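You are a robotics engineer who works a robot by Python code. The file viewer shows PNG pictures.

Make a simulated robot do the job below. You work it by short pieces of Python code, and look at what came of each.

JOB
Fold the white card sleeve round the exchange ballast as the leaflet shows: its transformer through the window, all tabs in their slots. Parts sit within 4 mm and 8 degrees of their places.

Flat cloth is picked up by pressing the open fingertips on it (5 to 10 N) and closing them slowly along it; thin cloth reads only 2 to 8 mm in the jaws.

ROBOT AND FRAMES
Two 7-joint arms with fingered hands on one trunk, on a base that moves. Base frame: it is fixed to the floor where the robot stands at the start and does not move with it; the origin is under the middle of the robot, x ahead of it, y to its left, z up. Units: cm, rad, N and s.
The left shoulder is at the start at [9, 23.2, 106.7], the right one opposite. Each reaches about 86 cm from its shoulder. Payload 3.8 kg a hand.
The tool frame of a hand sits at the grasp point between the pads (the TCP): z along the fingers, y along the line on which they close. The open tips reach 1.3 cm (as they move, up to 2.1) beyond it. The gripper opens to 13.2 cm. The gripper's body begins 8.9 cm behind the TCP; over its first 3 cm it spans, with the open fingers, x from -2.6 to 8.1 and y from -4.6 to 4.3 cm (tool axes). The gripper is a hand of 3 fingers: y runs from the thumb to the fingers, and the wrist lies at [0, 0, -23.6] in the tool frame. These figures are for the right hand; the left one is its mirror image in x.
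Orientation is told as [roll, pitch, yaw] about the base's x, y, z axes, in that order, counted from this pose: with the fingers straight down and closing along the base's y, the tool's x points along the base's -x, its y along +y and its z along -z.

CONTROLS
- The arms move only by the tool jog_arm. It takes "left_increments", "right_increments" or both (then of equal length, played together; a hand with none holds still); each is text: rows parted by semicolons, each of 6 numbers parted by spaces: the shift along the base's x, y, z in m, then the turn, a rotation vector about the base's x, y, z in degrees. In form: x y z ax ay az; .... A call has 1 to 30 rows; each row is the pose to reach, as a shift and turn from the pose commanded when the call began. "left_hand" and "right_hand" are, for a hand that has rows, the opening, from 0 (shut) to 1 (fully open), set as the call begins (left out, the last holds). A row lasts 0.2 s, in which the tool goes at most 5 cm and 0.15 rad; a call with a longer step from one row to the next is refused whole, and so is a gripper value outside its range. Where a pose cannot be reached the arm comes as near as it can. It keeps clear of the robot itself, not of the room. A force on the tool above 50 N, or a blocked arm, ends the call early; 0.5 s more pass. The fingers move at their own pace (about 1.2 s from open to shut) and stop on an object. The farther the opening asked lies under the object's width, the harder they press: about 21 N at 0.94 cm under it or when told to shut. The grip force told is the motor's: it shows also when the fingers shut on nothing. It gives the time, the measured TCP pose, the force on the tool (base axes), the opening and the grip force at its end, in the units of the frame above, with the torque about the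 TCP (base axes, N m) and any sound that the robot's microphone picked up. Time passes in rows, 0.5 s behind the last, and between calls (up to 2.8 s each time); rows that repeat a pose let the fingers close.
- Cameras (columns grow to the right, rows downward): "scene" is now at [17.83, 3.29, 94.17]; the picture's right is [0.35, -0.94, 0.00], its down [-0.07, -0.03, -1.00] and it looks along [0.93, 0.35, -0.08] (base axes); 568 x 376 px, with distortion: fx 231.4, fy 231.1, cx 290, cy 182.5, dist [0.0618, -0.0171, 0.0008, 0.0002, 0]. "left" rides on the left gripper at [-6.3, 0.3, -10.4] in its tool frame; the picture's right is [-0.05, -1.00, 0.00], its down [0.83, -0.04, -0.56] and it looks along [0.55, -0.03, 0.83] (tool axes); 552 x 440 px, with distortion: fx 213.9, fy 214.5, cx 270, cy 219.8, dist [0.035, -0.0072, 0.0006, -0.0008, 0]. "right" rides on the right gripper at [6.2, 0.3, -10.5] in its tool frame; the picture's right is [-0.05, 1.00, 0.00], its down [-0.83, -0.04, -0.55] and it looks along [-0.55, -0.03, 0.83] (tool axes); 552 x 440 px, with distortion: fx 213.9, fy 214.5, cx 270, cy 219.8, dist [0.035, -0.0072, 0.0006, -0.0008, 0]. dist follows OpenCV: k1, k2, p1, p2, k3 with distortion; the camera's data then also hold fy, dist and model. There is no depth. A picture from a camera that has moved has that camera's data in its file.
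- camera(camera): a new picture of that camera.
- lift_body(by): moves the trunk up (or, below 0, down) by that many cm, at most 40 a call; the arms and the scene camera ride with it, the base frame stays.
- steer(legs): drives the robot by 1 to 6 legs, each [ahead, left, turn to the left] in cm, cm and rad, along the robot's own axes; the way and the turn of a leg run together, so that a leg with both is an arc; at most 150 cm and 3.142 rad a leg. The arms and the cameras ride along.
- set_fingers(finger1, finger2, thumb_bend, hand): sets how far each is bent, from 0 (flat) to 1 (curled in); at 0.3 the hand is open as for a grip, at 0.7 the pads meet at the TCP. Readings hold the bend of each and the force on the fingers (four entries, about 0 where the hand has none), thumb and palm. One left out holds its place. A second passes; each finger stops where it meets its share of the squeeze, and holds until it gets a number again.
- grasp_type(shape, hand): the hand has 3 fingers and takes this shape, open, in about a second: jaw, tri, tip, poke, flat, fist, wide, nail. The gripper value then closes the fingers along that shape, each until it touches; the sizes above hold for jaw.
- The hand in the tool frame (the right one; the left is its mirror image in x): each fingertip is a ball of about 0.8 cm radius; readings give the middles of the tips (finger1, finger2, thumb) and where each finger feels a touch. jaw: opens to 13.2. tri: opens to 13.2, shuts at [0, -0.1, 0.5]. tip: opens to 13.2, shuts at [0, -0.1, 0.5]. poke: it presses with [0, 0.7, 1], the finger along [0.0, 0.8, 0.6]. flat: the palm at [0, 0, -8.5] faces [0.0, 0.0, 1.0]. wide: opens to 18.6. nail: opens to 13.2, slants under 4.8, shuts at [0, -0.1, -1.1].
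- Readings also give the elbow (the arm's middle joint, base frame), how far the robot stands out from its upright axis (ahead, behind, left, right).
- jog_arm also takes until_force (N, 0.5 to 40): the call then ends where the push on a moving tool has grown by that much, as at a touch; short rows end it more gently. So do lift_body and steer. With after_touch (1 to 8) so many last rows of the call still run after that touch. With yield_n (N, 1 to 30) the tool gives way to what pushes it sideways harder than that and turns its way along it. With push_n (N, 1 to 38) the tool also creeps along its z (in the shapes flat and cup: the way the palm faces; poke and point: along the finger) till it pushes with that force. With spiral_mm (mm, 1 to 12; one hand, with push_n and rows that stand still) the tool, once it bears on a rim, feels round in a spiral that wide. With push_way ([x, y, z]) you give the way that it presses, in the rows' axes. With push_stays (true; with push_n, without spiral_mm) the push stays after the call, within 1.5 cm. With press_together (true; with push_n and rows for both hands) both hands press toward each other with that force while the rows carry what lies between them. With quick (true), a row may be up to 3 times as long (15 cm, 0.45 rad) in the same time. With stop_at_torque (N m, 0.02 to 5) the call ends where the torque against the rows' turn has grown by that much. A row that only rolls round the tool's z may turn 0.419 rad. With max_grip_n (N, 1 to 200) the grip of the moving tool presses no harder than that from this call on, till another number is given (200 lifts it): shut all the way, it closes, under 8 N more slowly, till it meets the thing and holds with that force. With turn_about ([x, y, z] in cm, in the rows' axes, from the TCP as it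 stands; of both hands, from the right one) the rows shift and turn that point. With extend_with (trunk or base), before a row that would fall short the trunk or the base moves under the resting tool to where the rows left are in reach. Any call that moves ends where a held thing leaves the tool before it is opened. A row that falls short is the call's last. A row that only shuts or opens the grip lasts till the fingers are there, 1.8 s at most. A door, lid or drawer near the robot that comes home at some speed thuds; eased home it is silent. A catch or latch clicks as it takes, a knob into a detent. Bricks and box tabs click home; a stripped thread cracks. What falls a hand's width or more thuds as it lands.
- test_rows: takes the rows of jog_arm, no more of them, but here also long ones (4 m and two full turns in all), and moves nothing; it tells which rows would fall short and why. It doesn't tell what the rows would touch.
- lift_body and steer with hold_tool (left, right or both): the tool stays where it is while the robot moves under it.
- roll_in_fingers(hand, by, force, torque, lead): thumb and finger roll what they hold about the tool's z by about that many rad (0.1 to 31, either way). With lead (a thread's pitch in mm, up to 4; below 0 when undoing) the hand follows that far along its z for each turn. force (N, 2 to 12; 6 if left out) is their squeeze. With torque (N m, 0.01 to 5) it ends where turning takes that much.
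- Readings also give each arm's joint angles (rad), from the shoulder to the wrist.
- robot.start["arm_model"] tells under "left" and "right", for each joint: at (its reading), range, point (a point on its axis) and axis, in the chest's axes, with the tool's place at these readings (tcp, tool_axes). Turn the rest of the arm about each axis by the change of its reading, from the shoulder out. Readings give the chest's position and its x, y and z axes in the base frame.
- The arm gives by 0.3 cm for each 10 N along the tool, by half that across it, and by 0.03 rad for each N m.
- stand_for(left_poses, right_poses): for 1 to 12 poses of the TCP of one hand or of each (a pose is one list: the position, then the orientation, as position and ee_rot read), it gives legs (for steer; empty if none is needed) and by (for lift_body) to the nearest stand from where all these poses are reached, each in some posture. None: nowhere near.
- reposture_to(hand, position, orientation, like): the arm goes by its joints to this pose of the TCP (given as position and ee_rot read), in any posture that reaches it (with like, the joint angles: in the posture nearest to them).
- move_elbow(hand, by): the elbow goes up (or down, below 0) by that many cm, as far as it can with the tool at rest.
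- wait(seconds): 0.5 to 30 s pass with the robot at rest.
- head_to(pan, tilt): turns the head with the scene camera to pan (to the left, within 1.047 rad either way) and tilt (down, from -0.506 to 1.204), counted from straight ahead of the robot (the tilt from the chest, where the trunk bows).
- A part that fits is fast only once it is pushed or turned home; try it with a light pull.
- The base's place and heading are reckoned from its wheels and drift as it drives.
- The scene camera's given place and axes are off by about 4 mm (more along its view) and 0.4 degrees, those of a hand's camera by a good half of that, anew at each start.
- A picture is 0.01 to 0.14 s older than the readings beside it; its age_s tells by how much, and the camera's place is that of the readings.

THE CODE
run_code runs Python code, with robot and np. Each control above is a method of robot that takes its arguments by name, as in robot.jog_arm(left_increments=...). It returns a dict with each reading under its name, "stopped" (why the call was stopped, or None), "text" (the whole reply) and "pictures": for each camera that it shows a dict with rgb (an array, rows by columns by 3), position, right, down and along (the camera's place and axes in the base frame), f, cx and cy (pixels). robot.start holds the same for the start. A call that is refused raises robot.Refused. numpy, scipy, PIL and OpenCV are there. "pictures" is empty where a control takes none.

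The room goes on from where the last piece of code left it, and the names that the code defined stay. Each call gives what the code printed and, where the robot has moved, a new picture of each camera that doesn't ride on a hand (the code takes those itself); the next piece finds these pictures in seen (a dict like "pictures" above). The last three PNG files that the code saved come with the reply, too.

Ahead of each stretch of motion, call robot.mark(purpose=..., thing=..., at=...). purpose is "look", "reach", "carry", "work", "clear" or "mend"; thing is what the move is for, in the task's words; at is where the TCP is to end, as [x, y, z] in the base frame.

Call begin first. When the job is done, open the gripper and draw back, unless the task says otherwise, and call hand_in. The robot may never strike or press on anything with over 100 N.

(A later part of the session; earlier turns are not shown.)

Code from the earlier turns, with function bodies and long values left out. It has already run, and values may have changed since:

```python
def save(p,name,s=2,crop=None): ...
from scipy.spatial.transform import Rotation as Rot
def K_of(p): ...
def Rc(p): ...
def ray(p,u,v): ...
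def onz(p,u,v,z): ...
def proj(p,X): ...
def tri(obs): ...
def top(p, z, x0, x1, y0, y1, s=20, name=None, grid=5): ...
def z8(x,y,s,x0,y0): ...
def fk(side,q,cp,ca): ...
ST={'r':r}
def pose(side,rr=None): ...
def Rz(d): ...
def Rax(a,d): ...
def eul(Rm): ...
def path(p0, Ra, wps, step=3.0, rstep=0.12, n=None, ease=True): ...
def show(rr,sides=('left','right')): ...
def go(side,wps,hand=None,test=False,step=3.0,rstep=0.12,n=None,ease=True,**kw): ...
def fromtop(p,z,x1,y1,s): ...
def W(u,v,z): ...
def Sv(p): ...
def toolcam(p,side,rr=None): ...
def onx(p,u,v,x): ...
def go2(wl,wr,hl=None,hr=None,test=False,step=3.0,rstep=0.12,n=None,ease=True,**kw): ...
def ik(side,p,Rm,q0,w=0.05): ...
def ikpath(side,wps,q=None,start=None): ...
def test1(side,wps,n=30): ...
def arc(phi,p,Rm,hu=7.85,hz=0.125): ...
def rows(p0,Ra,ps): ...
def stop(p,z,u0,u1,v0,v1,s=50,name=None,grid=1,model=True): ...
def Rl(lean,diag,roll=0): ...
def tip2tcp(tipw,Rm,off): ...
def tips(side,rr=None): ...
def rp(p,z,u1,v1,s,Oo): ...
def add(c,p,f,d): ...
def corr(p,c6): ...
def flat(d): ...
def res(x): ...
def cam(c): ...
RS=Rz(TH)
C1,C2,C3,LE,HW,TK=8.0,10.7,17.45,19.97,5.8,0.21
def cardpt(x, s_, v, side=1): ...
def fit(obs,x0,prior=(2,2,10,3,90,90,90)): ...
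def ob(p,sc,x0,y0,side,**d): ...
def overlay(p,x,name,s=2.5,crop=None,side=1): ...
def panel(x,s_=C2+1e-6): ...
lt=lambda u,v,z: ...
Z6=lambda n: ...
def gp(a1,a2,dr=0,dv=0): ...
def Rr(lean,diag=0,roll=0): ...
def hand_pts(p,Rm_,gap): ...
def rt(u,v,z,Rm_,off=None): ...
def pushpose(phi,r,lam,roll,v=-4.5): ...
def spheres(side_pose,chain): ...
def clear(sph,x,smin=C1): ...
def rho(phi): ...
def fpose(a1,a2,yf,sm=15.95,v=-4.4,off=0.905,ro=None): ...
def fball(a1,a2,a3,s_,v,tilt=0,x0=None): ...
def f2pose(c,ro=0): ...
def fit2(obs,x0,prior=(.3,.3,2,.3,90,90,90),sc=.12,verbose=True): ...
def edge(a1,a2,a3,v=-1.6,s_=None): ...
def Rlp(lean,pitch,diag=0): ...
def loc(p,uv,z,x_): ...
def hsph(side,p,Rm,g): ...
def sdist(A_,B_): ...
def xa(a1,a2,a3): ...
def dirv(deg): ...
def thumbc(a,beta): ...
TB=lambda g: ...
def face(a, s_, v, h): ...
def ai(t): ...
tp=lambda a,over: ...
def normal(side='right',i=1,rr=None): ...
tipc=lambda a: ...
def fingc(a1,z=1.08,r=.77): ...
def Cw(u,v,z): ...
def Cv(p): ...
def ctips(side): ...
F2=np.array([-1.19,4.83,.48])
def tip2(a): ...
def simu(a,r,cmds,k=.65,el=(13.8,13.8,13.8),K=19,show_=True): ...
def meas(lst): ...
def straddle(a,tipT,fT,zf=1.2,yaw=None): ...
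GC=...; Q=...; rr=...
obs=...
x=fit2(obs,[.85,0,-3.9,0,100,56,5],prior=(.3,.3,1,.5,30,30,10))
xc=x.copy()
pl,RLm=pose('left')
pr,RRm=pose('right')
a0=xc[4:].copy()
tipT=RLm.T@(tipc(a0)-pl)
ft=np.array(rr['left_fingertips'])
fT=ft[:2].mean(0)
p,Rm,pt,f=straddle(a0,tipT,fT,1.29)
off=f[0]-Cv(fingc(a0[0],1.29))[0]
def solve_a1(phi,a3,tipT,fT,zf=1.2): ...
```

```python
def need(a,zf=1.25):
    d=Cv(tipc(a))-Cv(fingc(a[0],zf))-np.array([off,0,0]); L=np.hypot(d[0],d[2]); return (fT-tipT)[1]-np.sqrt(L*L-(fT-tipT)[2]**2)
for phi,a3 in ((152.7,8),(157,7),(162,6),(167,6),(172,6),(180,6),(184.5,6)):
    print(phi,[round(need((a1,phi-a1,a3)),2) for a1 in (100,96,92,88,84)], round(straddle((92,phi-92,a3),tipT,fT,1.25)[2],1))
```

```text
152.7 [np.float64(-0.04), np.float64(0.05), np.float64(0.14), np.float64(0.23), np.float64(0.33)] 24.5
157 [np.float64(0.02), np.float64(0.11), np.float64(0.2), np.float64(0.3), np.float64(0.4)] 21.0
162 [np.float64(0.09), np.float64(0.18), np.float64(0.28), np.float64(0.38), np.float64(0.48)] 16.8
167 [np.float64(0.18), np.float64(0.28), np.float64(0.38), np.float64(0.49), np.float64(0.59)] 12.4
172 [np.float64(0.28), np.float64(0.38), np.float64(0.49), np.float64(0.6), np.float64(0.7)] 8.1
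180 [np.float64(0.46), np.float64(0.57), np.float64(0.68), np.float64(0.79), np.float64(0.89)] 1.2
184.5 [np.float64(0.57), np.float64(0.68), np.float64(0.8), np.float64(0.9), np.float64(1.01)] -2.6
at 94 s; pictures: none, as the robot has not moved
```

```python
CR=RS@Rz(xc[2]); dg=np.array([0,.22,0]); tT2=tipT+dg; fT2=fT-dg
f2=pr+RRm@F2
fw=pl+RLm@fT2+CR@np.array([.1,0,0])
phis=[152.7,152.7,153.5,156,159.5,163.5,167.5,171,174,175.6,176]
psl=[];psr=[];AA=[]
for i,phi in enumerate(phis):
    a1=np.interp(phi,[152.7,176],[88,95]); a=(a1,phi-a1,6.5); AA.append(a)
    pt=straddle(a,tT2,fT2,1.27)[2] if i>1 else 24.07+.2*(i+1)
    Rm=Rax(CR[:,1],pt-24.07)@RLm; psl.append((fw-Rm@fT2,Rm))
    c=face(a,19.0,-2.7,.15)-CR@np.array([.12,0,0])
    if i==0: c=Cw(-1.7,-2.65,8.25)
    if i==1: c=Cw(-.6,-2.7,8.05)
    if i==2: c=c+np.array([0,0,.25])
    psr.append((pr+c-f2,RRm))
for a,l,r in zip(AA,psl,psr): print(np.round(a,1),Cv(l[0]+l[1]@tT2).round(2),Cv(tipc(a)).round(2),Cv(r[0]+r[1]@F2).round(2),round(clear(hsph('right',*r,8),xa(*a)),2),sdist(hsph('left',*l,9.5),hsph('right',*r,8)))
A={'left_increments':rows(pl,RLm,psl),'right_increments':rows(pr,RRm,psr)}
t=robot.test_rows(**A)['text']; print(t[:200])
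if t.startswith('every'):
    GC-=.5
    robot.mark(purpose='work',thing='white card sleeve',at=psl[-1][0].tolist())
    rr=robot.jog_arm(**A,left_hand=GC/13.33); ST['r']=rr; show(rr); [normal('left',i) for i in range(3)]; normal(); print(ctips('left'),ctips('right'))
    Q={c:cam(c) for c in ['scene','left','right']}
    xx=xa(*AA[-1])
    overlay(Q['scene'],xx,'s.png',10,(235,145,375,255),side=-1); overlay(Q['right'],xx,'r.png',4,(230,80,550,380),side=-1); overlay(Q['left'],xx,'l.png',4,(110,0,450,280),side=-1)
```

```text
[88.  64.7  6.5] [-0.51  1.9   6.64] [-0.26  1.9   6.79] [-1.7  -2.65  8.25] 0.92 (1.77, (38, 15))
[88.  64.7  6.5] [-0.5   1.9   6.67] [-0.26  1.9   6.79] [-0.6  -2.7   8.05] 0.24 (1.55, (38, 15))
[88.2 65.3  6.5] [-0.43  1.9   6.79] [-0.33  1.9   6.68] [ 0.83 -2.7   7.59] 0.3 (1.72, (37, 15))
[89.  67.   6.5] [-0.64  1.9   6.42] [-0.52  1.9   6.31] [ 0.6  -2.7   7.02] 0.07 (1.77, (37, 15))
[90.  69.5  6.5] [-0.91  1.9   5.89] [-0.77  1.9   5.78] [ 0.31 -2.7   6.57] 0.08 (1.81, (37, 15))
[91.2 72.3  6.5] [-1.18  1.9   5.27] [-1.01  1.9   5.16] [ 0.01 -2.7   6.03] 0.09 (1.87, (37, 15))
[92.4 75.1  6.5] [-1.41  1.9   4.64] [-1.21  1.9   4.53] [-0.26 -2.7   5.47] 0.1 (1.93, (37, 15))
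[93.5 77.5  6.5] [-1.58  1.9   4.08] [-1.35  1.9   3.97] [-0.45 -2.7   4.98] 0.11 (1.99, (37, 15))
[94.4 79.6  6.5] [-1.69  1.9   3.59] [-1.44  1.9   3.48] [-0.6  -2.7   4.54] 0.12 (2.05, (37, 15))
[94.9 80.7  6.5] [-1.74  1.9   3.33] [-1.48  1.9   3.22] [-0.67 -2.7   4.31] 0.12 (2.08, (37, 15))
[95.  81.   6.5] [-1.76  1.9   3.27] [-1.49  1.9   3.16] [-0.68 -2.7   4.25] 0.12 (2.08, (37, 15))
every row is in reach
left fingertips at the last pose, as now bent (base frame): [[72.0, -7.4, 86.2], [71.7, -5.1, 86.2], [60.4, -8.1, 87.2]]
right fingertips at the last pose, as now bent (base fram
stopped: None t 96.8
left [66.3, -7.25, 87.3] [-0.075, -0.035, -1.404] F [-0.6, -0.9, 1.2] M [0.0, -0.09, -0.01] gap 9.61 grip 9.0 
   tips [[-1.18, 5.53, 0.66], [1.22, 5.53, 0.53], [-0.04, -5.51, 0.5]] ff [2.3, 3.0, 0.1, 0.0, 4.9, 0.0] q [1.749, 0.475, -1.674, 1.529, -1.37, 1.173, -1.857]
right [58.43, -11.64, 90.57] [-0.001, 1.066, -1.691] F [0.5, -0.1, -0.1] M [-0.02, -0.01, -0.01] gap 7.99 grip 0.1 
   tips [[1.26, 4.83, 0.5], [-1.21, 4.74, 0.63], [-0.03, -4.86, 0.45]] ff [0.0, 0.0, 0.0, 0.0, 0.1, 0.0] q [0.229, 0.848, -0.468, 2.335, 1.18, -0.831, 1.175]
   left_touch : [[-1.12, 4.86, 0.69], [1.22, 4.85, 0.69], [-0.04, -4.96, -0.56]]
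   left joints allow a turn about the tool's z of : [1.047, -5.585]
   right joints allow a turn about the tool's z of : [2.269, -6.283]
left 0 ball-contact [ 0.67 -0.09 -0.02] normal -2.0 F(sleeve) [-0.8 -0.8  1.2] ff [2.3, 3.0, 0.1, 0.0, 4.9, 0.0]
left 1 ball-contact [ 0.69 -0.03  0.11] normal 9.0 F(sleeve) [-0.8 -0.8  1.2] ff [2.3, 3.0, 0.1, 0.0, 4.9, 0.0]
left 2 ball-contact [-0.63 -0.   -1.02] normal -122.0 F(sleeve) [-0.8 -0.8  1.2] ff [2.3, 3.0, 0.1, 0.0, 4.9, 0.0]
right 1 no touch
[[ 8.71  0.77  1.27]
 [ 8.68  3.18  1.32]
 [-2.3   1.76  2.22]] [[-0.27 -1.55  6.43]
 [-0.65 -2.56  4.2 ]
 [-9.79  0.38  5.33]]
at 97 s; pictures: scene, s.png, r.png, l.png
```

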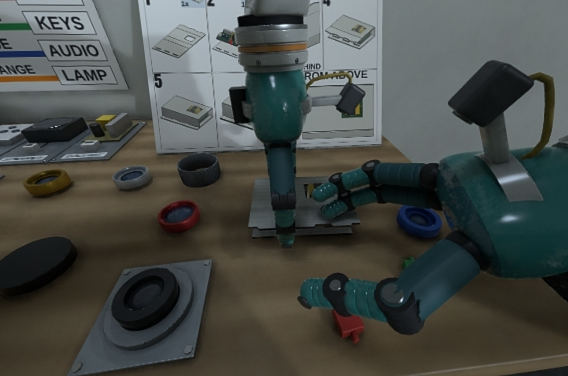

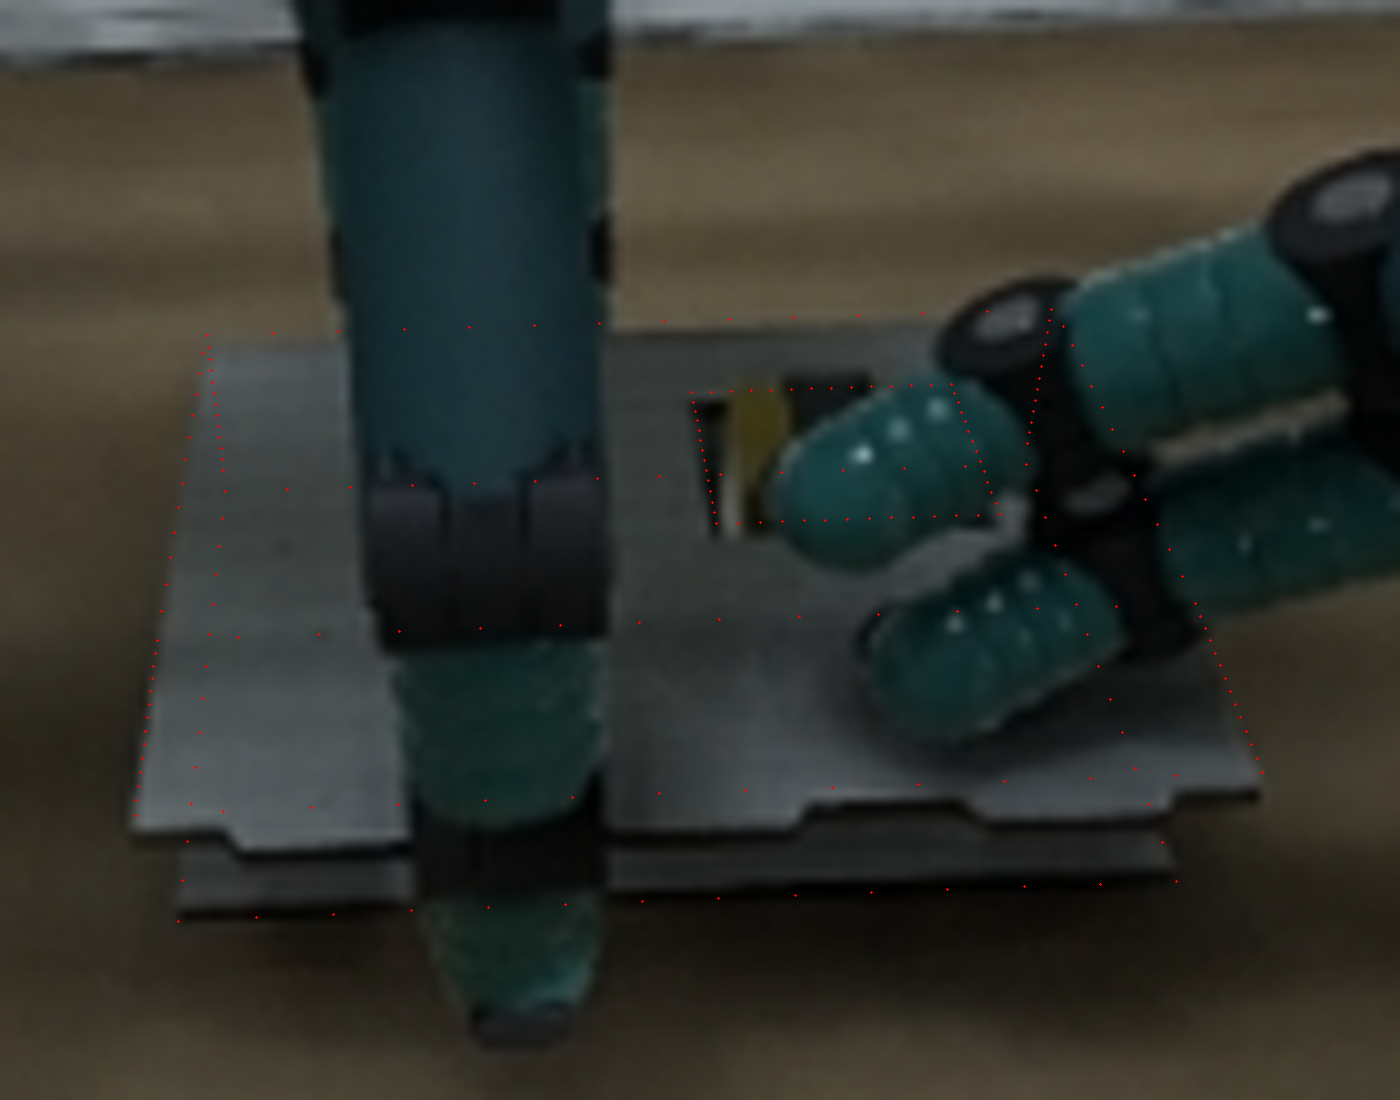

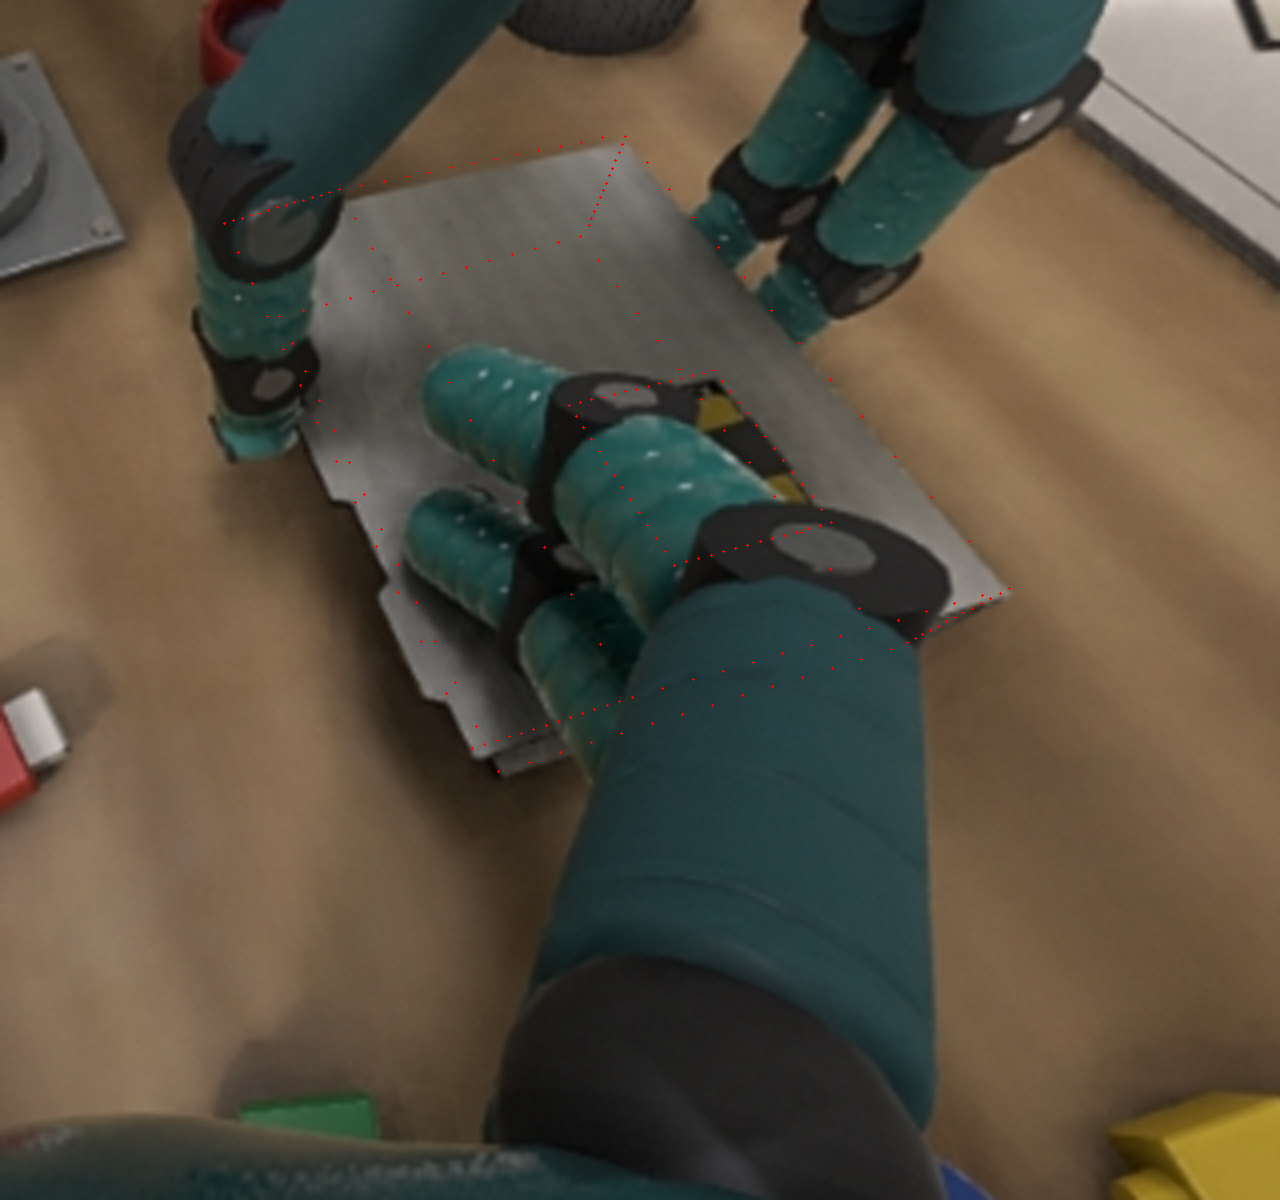

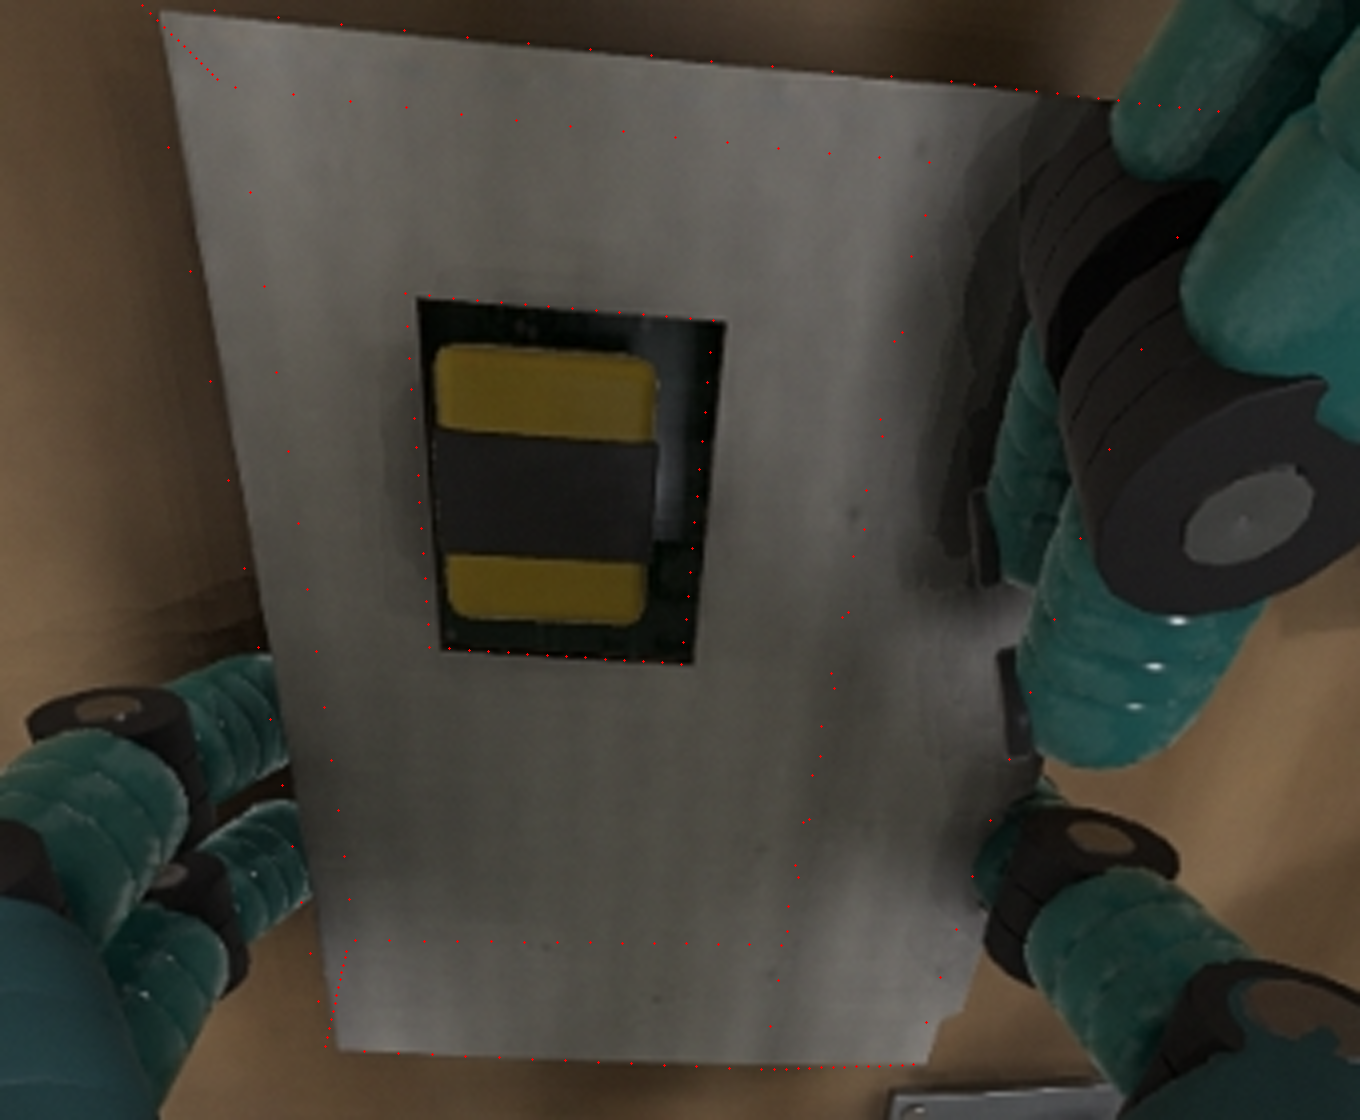

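```python
obs=ob(Q['left'],4,110,0,-1,c2R=(160,11),wNR=(416,296),wFR=(727,322),wNL=(441,650),wFL=(695,666),c2L=(338,1049),FL=(928,1065))
obs+=ob(Q['right'],4,230,80,1,NR=(503,777))+ob(Q['right'],4,230,80,-1,FR=(475,757),c2L=(622,144),c2R=(1010,592),wNL=(717,378))
obs+=ob(Q['scene'],10,235,145,1,NL=(177,908),NR=(1176,872))+ob(Q['scene'],10,235,145,-1,FL=(131,830),FR=(1261,788),c2L=(207,349),wNL=(692,403),wFL=(712,538))
x=fit2(obs,[.85,0,-3.9,0,97,79,6],prior=(.3,.3,1,.5,30,30,10))
xc=x.copy(); xc[3]=0
meas([('left',4,110,0,dict(coreFR=((657,442),3.26),coreFL=((651,563),3.26),coreBR=((434,429),3.26),coreBL=((441,553),3.26),trR=((545,345),3.2),trL=((545,623),3.2)))])
print(Cv(cardpt(x,LE,1.9,0)),Cv(cardpt(x,C3,1.9,0)),Cv(cardpt(x,C2,1.9,0)),Cv(cardpt(x,12.62,1.9,1)),ctips('left'),ctips('right'),rr['left_bend'])
```

```text
x [ 0.82 -0.1  -3.55 -0.29 95.69 80.43  6.9 ] sd [0.08 0.07 0.11 0.37 1.15 1.67 2.8 ] rms 0.58 cam offs [ 0.07 -0.03 -0.07 -0.05  0.09  0.02 -0.02 -0.04  0.07]
[('c2R', [-0.5, 0.0]), ('wNR', [0.7, 0.2]), ('wFR', [0.1, -0.2]), ('wNL', [0.4, -0.0]), ('wFL', [-0.1, -0.1]), ('c2L', [-0.2, -0.2]), ('FL', [-0.7, 0.1]), ('NR', [0.6, -0.4]), ('FR', [-0.0, 0.2]), ('c2L', [0.4, -0.5]), ('c2R', [-0.1, 0.7]), ('wNL', [-0.9, -0.4]), ('NL', [-0.2, 1.0]), ('NR', [0.2, 0.3]), ('FL', [0.4, -0.1]), ('FR', [0.1, -0.6]), ('c2L', [-0.4, -0.3]), ('wNL', [-0.3, -0.1]), ('wFL', [0.3, -0.4])]
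left {'coreFR': [3.42, -2.9], 'coreFL': [3.4, -1.72], 'coreBR': [5.68, -2.89], 'coreBL': [5.69, -1.71], 'trR': [4.57, -3.67], 'trL': [4.57, -0.99]}
[-1.50354625  1.9         3.12251615] [1.01358865 1.9        3.24264893] [7.7457424  1.9        2.75213306] [5.82318842 1.9        2.78693518] [[ 8.79  0.77  1.27]
 [ 8.77  3.17  1.32]
 [-2.22  1.81  2.22]] [[-0.21 -1.51  6.43]
 [-0.59 -2.52  4.2 ]
 [-9.72  0.47  5.33]] [0.42, 0.41, 0.41]
at 97 s; pictures: none, as the robot has not moved
```

```python
pl,RLm=pose('left'); pr,RRm=pose('right'); CR=RS@Rz(xc[2]); ft=np.array(rr['left_fingertips']); fT=ft[:2].mean(0); thN=ft[2]
f2=pr+RRm@np.array(rr['right_fingertips'][1]); fw=pl+RLm@fT
dpt=-np.degrees(np.arcsin((2.22-1.15)/11.0))
psl=[];psr=[]
for k,(u,z) in zip([.12,.4,.72,.94,1,1,1,1,1],[(-.65,4.0),(-.75,3.65),(-.85,3.25),(-.92,2.85),(-.95,2.5),(-.95,2.15),(-.95,1.85),(-.95,1.62),(-.95,1.55)]):
    Rm=Rax(CR[:,1],dpt*k)@RLm; psl.append((fw-Rm@fT+CR@np.array([.1*k,0,0]),Rm)); psr.append((pr+Cw(u,-2.5,z)-f2,RRm))
print(Cv(psl[-1][0]+Rm@thN),sdist(hsph('left',*psl[-1],9.3),hsph('right',*psr[-1],8)))
A={'left_increments':rows(pl,RLm,psl),'right_increments':rows(pr,RRm,psr)}
t=robot.test_rows(**A)['text']; print(t[:100])
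if t.startswith('every'):
    GC-=.35
    robot.mark(purpose='work',thing='white card sleeve',at=psr[-1][0].tolist())
    rr=robot.jog_arm(**A,left_hand=GC/13.33); ST['r']=rr; show(rr); [normal('left',i) for i in range(3)]; normal(); print(ctips('left'),ctips('right'))
    Q={c:cam(c) for c in ['scene','left','right']}
    xx=xa(89,95.5,36)
    overlay(Q['scene'],xx,'s.png',10,(235,145,375,255),side=-1); overlay(Q['right'],xx,'r.png',4,(230,50,550,350),side=-1); overlay(Q['left'],xx,'l.png',4,(110,0,450,280),side=-1)
```

```text
[-2.16186475  1.8055461   1.14127683] (1.92, (34, 15))
every row is in reach
left fingertips at the last pose, as now bent (base frame): [[71.8, -7.5, 86.3
stopped: None t 99.6
left [66.46, -7.14, 86.61] [0.021, -0.035, -1.407] F [1.2, -0.3, -0.9] M [0.0, -0.03, -0.01] gap 8.82 grip 1.8 
   tips [[-1.24, 5.2, 0.53], [1.2, 5.18, 0.53], [-0.03, -5.18, 0.34]] ff [1.3, 1.4, 0.1, 0.0, 0.9, 0.0] q [1.77, 0.485, -1.712, 1.614, -1.487, 1.108, -1.74]
right [58.13, -11.72, 88.1] [0.016, 1.069, -1.675] F [-1.9, -2.3, 5.9] M [-0.01, -0.19, -0.08] gap 7.76 grip 0.0 
   tips [[1.26, 4.83, 0.5], [-1.19, 4.42, 0.63], [-0.03, -4.86, 0.45]] ff [0.0, 5.1, 0.0, 0.0, 0.0, 0.0] q [0.19, 0.834, -0.504, 2.295, 1.164, -0.782, 1.101]
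   left_touch : [[-1.07, 4.47, 0.52], [1.24, 4.51, 0.48], [-0.11, -4.4, 0.63]]
   right_touch : [None, [-1.53, 5.1, 0.77], None]
   left joints allow a turn about the tool's z of : [1.222, -5.585]
   right joints allow a turn about the tool's z of : [2.269, -6.283]
left 0 ball-contact [ 0.72 -0.21  0.01] normal 1.0 F(sleeve) [ 1.1 -0.6 -0.9] ff [1.3, 1.4, 0.1, 0.0, 0.9, 0.0]
left 1 ball-contact [ 0.67 -0.08 -0.03] normal -3.0 F(sleeve) [ 1.1 -0.6 -0.9] ff [1.3, 1.4, 0.1, 0.0, 0.9, 0.0]
left 2 ball-contact [-0.78  0.13  0.27] normal 161.0 F(sleeve) [ 1.1 -0.6 -0.9] ff [1.3, 1.4, 0.1, 0.0, 0.9, 0.0]
right 1 ball-contact [-0.63  0.26  0.36] normal 150.0 F(sleeve) [-2.3 -1.8  5.9] ff [0.0, 5.1, 0.0, 0.0, 0.0, 0.0]
[[ 8.7   0.8   1.23]
 [ 8.66  3.23  1.15]
 [-1.69  1.91  1.16]] [[ -0.53  -1.54   4.  ]
 [ -1.19  -2.46   1.79]
 [-10.03   0.43   2.82]]
at 100 s; pictures: scene, s.png, r.png, l.png
```

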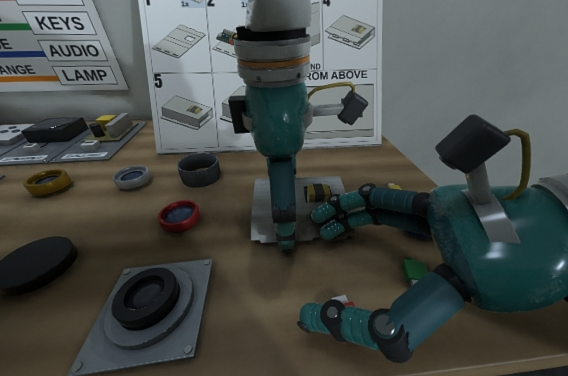

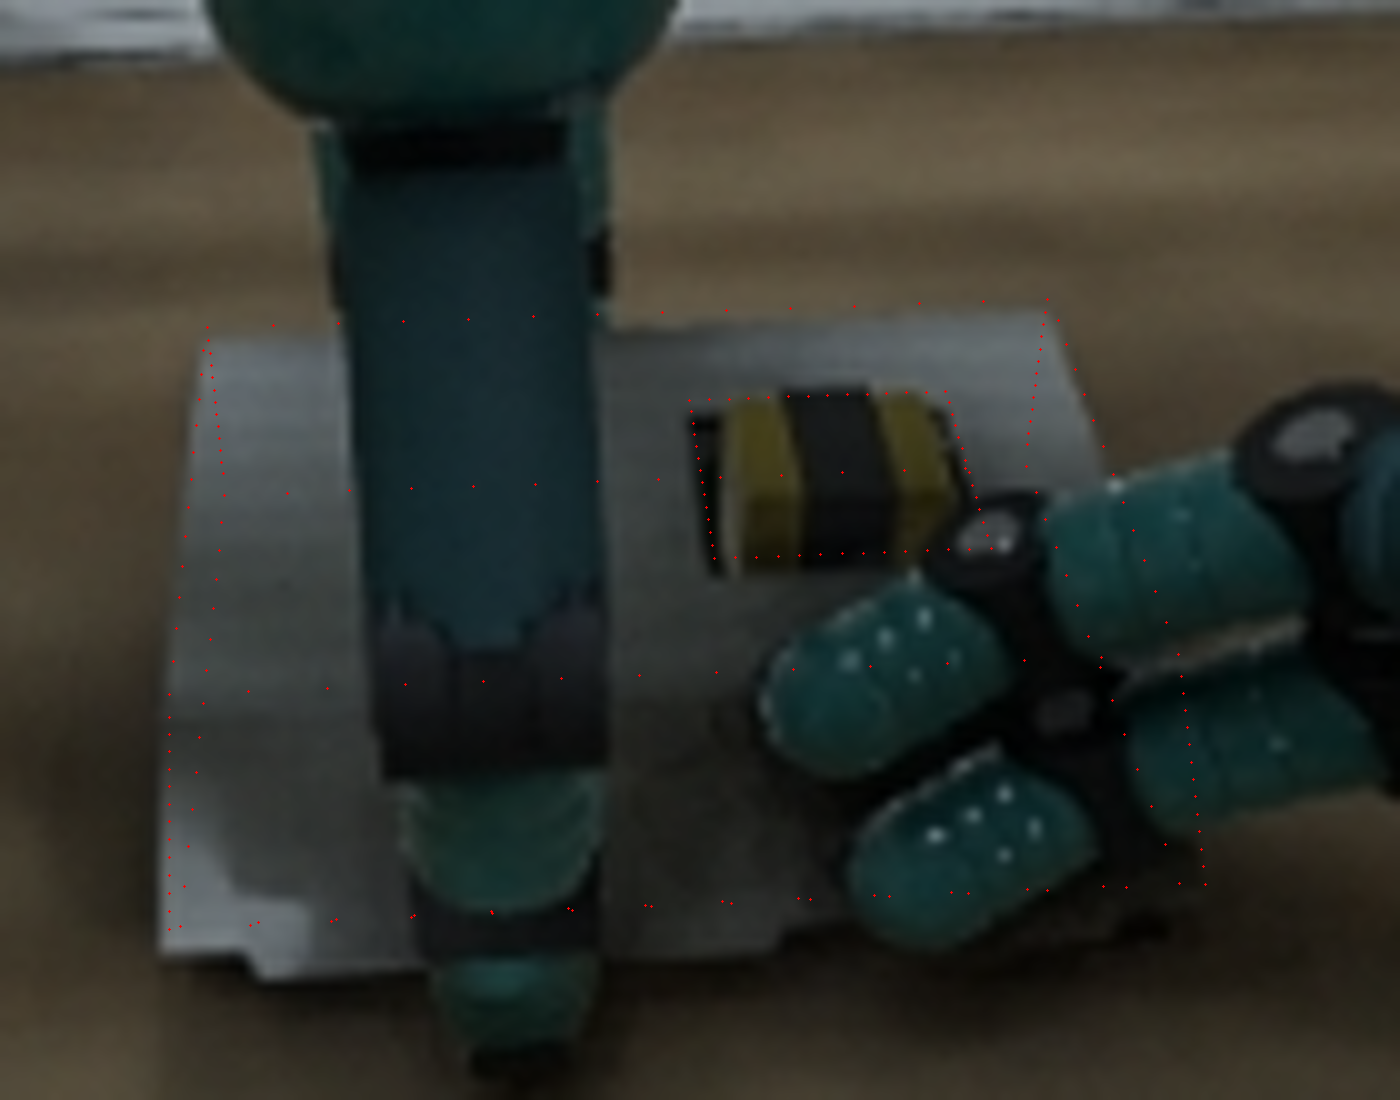

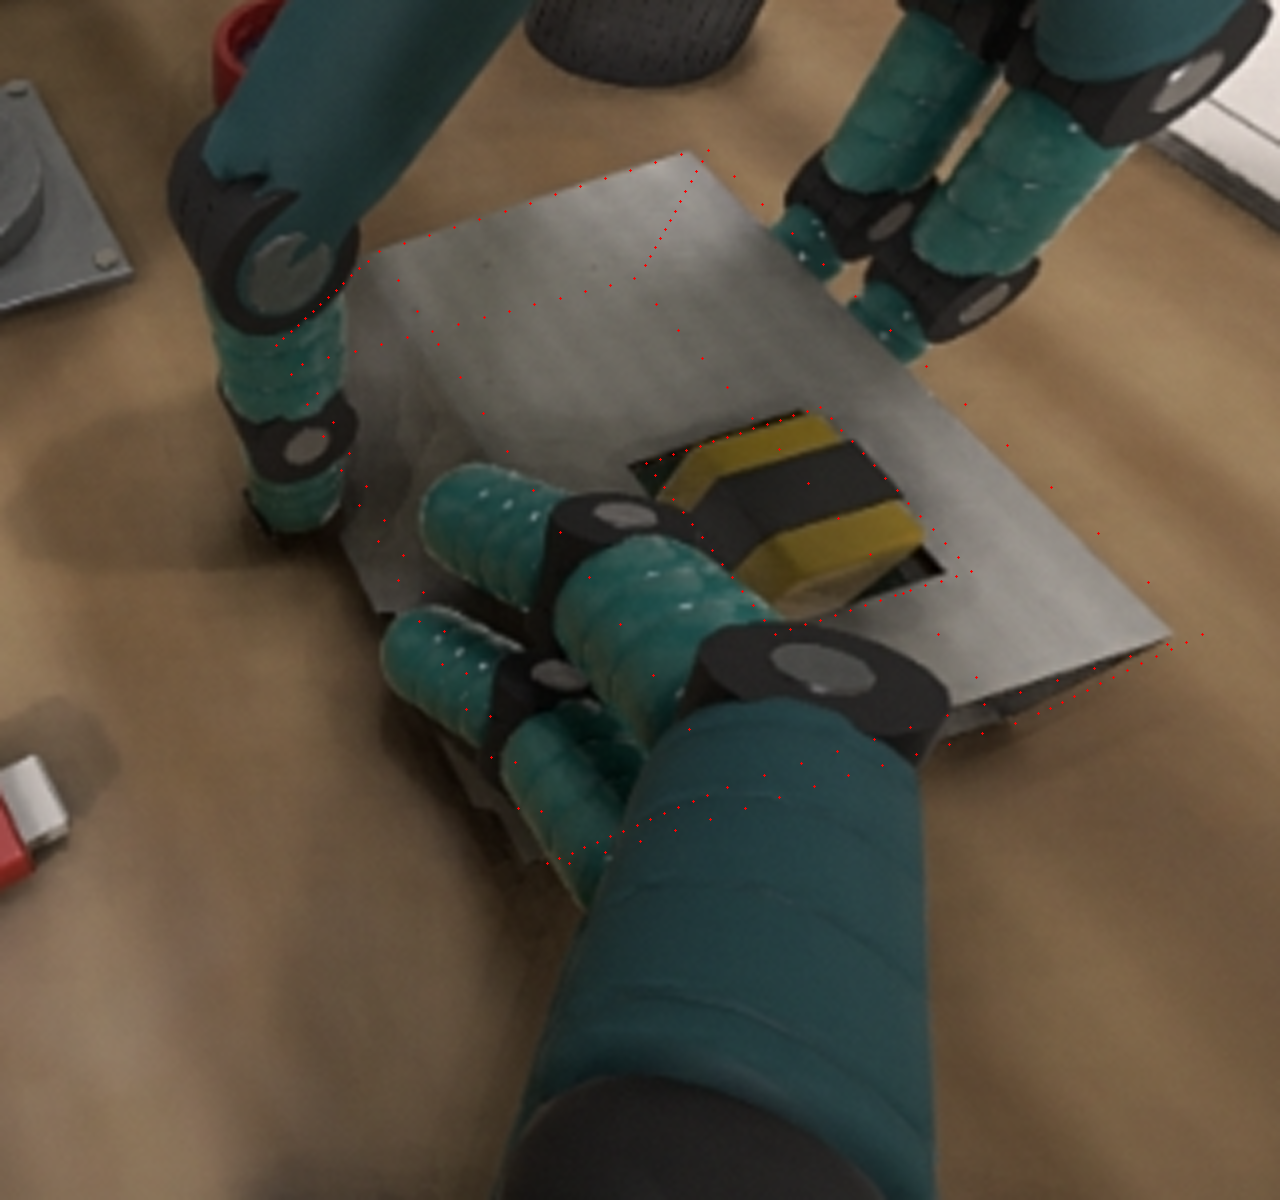

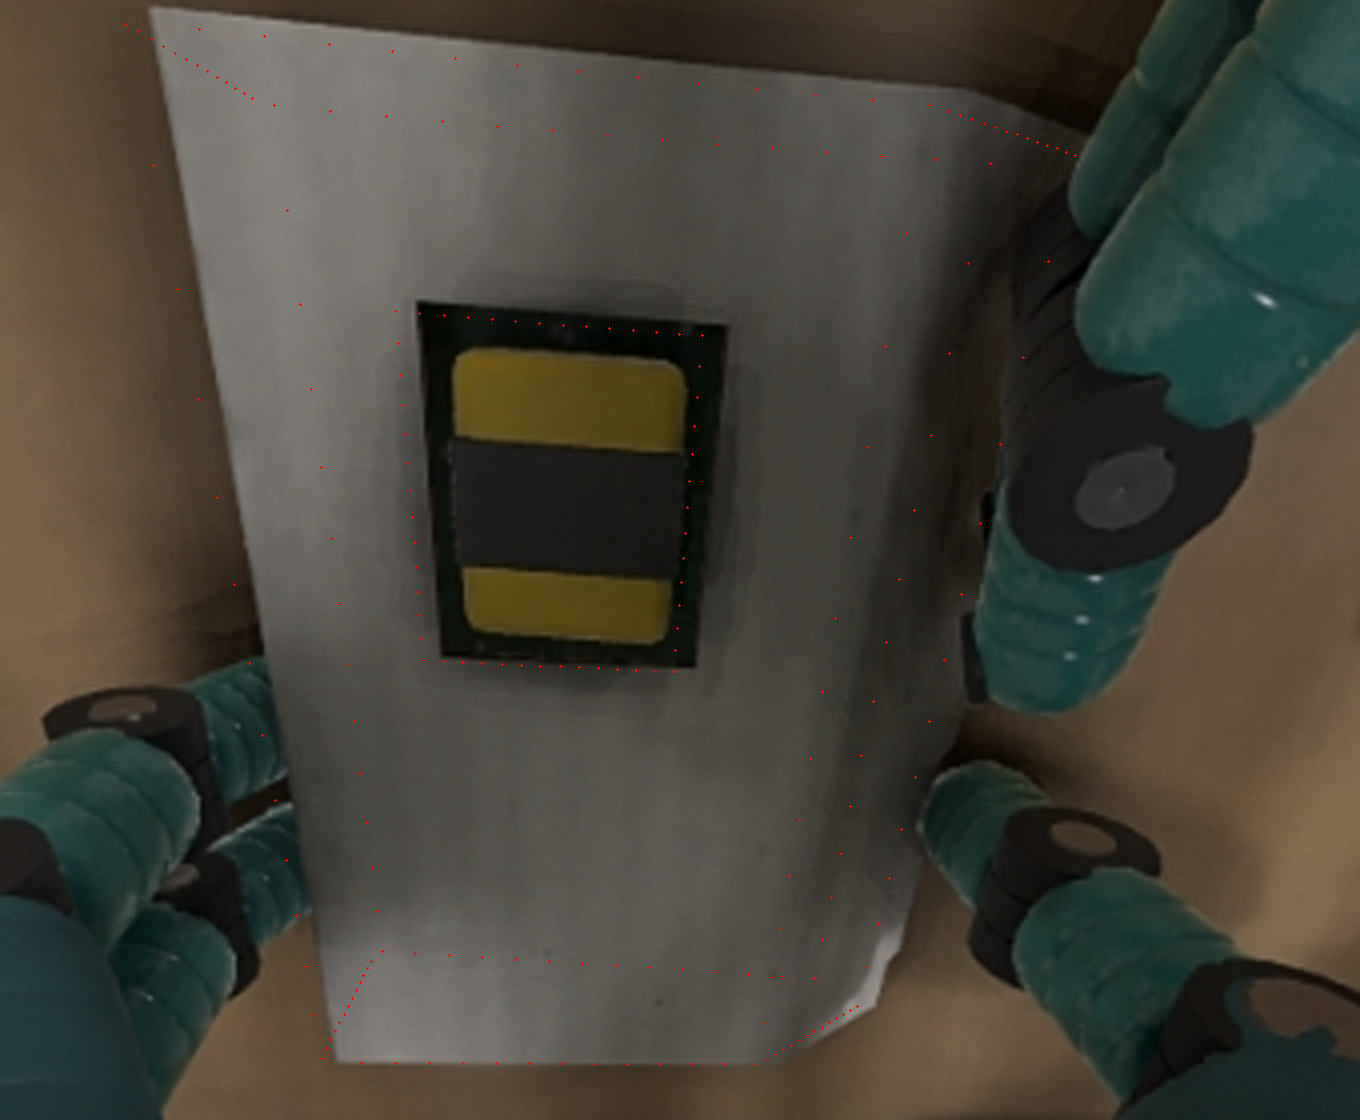

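```python
obs=ob(Q['left'],4,110,0,-1,c2R=(150,7),wNR=(416,299),wFR=(729,324),wNL=(441,657),wFL=(697,667),c2L=(336,1062),c3L=(780,1064),c3R=(972,88),FL=(876,1006))
obs+=ob(Q['right'],4,230,50,-1,c2L=(690,150),c2R=(1172,634),wNR=(947,572),wFL=(627,466),c3L=(373,254),k1R=(1012,724))
obs+=ob(Q['scene'],10,235,145,-1,FL=(160,949),c2L=(204,343),c2R=(1050,310),wNL=(690,415),wFL=(708,577))
x=fit2(obs,[.6,-.1,-3.6,0,90,94,36],prior=(.3,.3,1,1,30,30,10))
xc=x.copy(); xc[3]=0
meas([('left',4,110,0,dict(coreFR=((684,453),3.26),coreFL=((672,579),3.26),coreBR=((452,436),3.26),coreBL=((459,565),3.26)))])
print(Cv(cardpt(x,LE,1.9,-1)),Cv(cardpt(x,C3,1.9,0)),Cv(cardpt(x,C2,1.9,0)),ctips('left'),ctips('right'),rr['left_bend'],GC)
```

```text
x [ 6.400e-01 -8.000e-02 -3.480e+00 -3.000e-02  9.078e+01  9.347e+01
  3.657e+01] sd [0.09 0.07 0.1  0.49 1.26 1.26 1.4 ] rms 0.88 cam offs [ 0.02  0.11 -0.11 -0.05 -0.08  0.09  0.03 -0.04  0.02]
[('c2R', [-0.4, -0.3]), ('wNR', [0.9, 0.2]), ('wFR', [0.6, 0.1]), ('wNL', [0.7, -0.1]), ('wFL', [0.2, 0.3]), ('c2L', [0.1, -0.7]), ('c3L', [-1.3, 0.8]), ('c3R', [-1.0, -0.3]), ('FL', [-0.1, 0.2]), ('c2L', [0.5, 1.1]), ('c2R', [0.8, 0.4]), ('wNR', [0.2, 0.2]), ('wFL', [0.4, -0.1]), ('c3L', [-1.9, -0.0]), ('k1R', [-0.5, -1.5]), ('FL', [0.3, 0.1]), ('c2L', [-0.2, -0.2]), ('c2R', [-0.3, 0.2]), ('wNL', [-0.2, -0.1]), ('wFL', [0.5, -0.3])]
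left {'coreFR': [3.45, -3.04], 'coreFL': [3.47, -1.86], 'coreBR': [5.72, -3.04], 'coreBL': [5.72, -1.84]}
[-0.74366571  1.9         0.7375214 ] [1.23293563 1.9        2.30419691] [7.96466115 1.9        2.80055522] [[ 8.89  0.78  1.23]
 [ 8.85  3.22  1.15]
 [-1.5   1.9   1.16]] [[-0.34 -1.54  4.  ]
 [-1.01 -2.46  1.79]
 [-9.84  0.44  2.82]] [0.43, 0.43, 0.43] 8.931953360309217
at 100 s; pictures: none, as the robot has not moved
```

```python
pl,RLm=pose('left'); pr,RRm=pose('right'); CR=RS@Rz(xc[2]); ft=np.array(rr['left_fingertips']); fT=ft[:2].mean(0); thN=ft[2]; fw=pl+RLm@fT
Rm=Rax(CR[:,1],-1.05)@RLm; psl=[(fw-Rm@fT,Rm)]
robot.mark(purpose='work',thing='white card sleeve',at=psl[-1][0].tolist())
rr=robot.jog_arm(left_increments=rows(pl,RLm,psl)); ST['r']=rr; print(rr['stopped'],ctips('left'),rr['left_finger forces'],rr.get('left_touch'),rr['right_finger forces'])
pl,RLm=pose('left'); ft=np.array(rr['left_fingertips']); fT=ft[:2].mean(0); fw=pl+RLm@fT; zt=ctips('left')[2][2]
f2=pr+RRm@np.array(rr['right_fingertips'][1]); psl=[];psr=[]
for k,(u,z) in zip([.35,.75,1,1,1],[(-1.4,2.3),(-1.6,3.3),(-1.2,4.4),(-.3,5.1),(.3,5.3)]):
    Rm=Rax(CR[:,1],k*np.degrees((1.4-zt)/10.2))@RLm; psl.append((fw-Rm@fT+np.array([0,0,.05*k]),Rm)); psr.append((pr+Cw(u,-2.6,z)-f2,RRm))
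GC=8.3
rr=robot.jog_arm(left_increments=rows(pl,RLm,psl),right_increments=rows(pr,RRm,psr),left_hand=GC/13.33); ST['r']=rr; show(rr); [normal('left',i) for i in range(3)]; print(ctips('left'),ctips('right'))
Q={c:cam(c) for c in ['scene','left','right']}
xx=xa(92,86,57); xx[0]-=.2
overlay(Q['scene'],xx,'s.png',10,(235,145,375,255),side=-1); overlay(Q['right'],xx,'r.png',4,(230,80,550,380),side=-1); overlay(Q['left'],xx,'l.png',4,(110,0,450,280),side=-1)
```

```text
stopped in row 1 (left hand): the held thing left the tool; the commanded pose is now the measured one [[ 9.12  0.85  1.26]
 [ 9.06  3.27  1.23]
 [-1.64  1.96  0.98]] [1.2, 0.6, 0.0, 0.0, 0.0, 0.0] [[-1.17, 4.68, 0.53], [1.1, 4.64, 0.45], None] [0.1, 3.1, 0.1, 0.0, 0.1, 0.0]
stopped: None t 102.4
left [66.35, -7.15, 86.72] [-0.006, -0.028, -1.407] F [-0.8, 1.0, -0.7] M [-0.05, 0.03, -0.02] gap 8.28 grip 1.0 
   tips [[-1.21, 5.06, 0.59], [1.18, 5.02, 0.57], [0.04, -5.07, 0.46]] ff [1.7, 0.9, 0.1, 0.0, 2.7, 0.0] q [1.765, 0.482, -1.702, 1.592, -1.454, 1.127, -1.77]
right [58.88, -11.45, 91.54] [0.01, 1.067, -1.679] F [0.4, -0.8, -0.1] M [-0.02, 0.0, 0.02] gap 8.04 grip 0.0 
   tips [[1.26, 4.83, 0.5], [-1.23, 4.71, 0.47], [-0.03, -4.86, 0.45]] ff [0.1, 0.0, 0.1, 0.0, 0.1, 0.0] q [0.255, 0.848, -0.456, 2.344, 1.183, -0.848, 1.199]
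   left_touch : [[-1.13, 4.29, 0.52], [1.08, 4.32, 0.56], [0.04, -4.25, 0.38]]
   left joints allow a turn about the tool's z of : [1.222, -5.585]
   right joints allow a turn about the tool's z of : [2.269, -6.283]
left 0 ball-contact [ 0.76 -0.12 -0.07] normal -5.0 F(sleeve) [-0.6  1.1 -0.7] ff [1.7, 0.9, 0.1, 0.0, 2.7, 0.0]
left 1 ball-contact [ 0.7   0.06 -0.02] normal -1.0 F(sleeve) [-0.6  1.1 -0.7] ff [1.7, 0.9, 0.1, 0.0, 2.7, 0.0]
left 2 ball-contact [-0.82  0.04 -0.08] normal -175.0 F(sleeve) [-0.6  1.1 -0.7] ff [1.7, 0.9, 0.1, 0.0, 2.7, 0.0]
[[ 8.63  0.81  1.13]
 [ 8.57  3.2   1.09]
 [-1.51  1.98  1.29]] [[ 0.44 -1.39  7.43]
 [ 0.01 -2.54  5.26]
 [-9.06  0.58  6.27]]
at 103 s; pictures: scene, s.png, r.png, l.png
```

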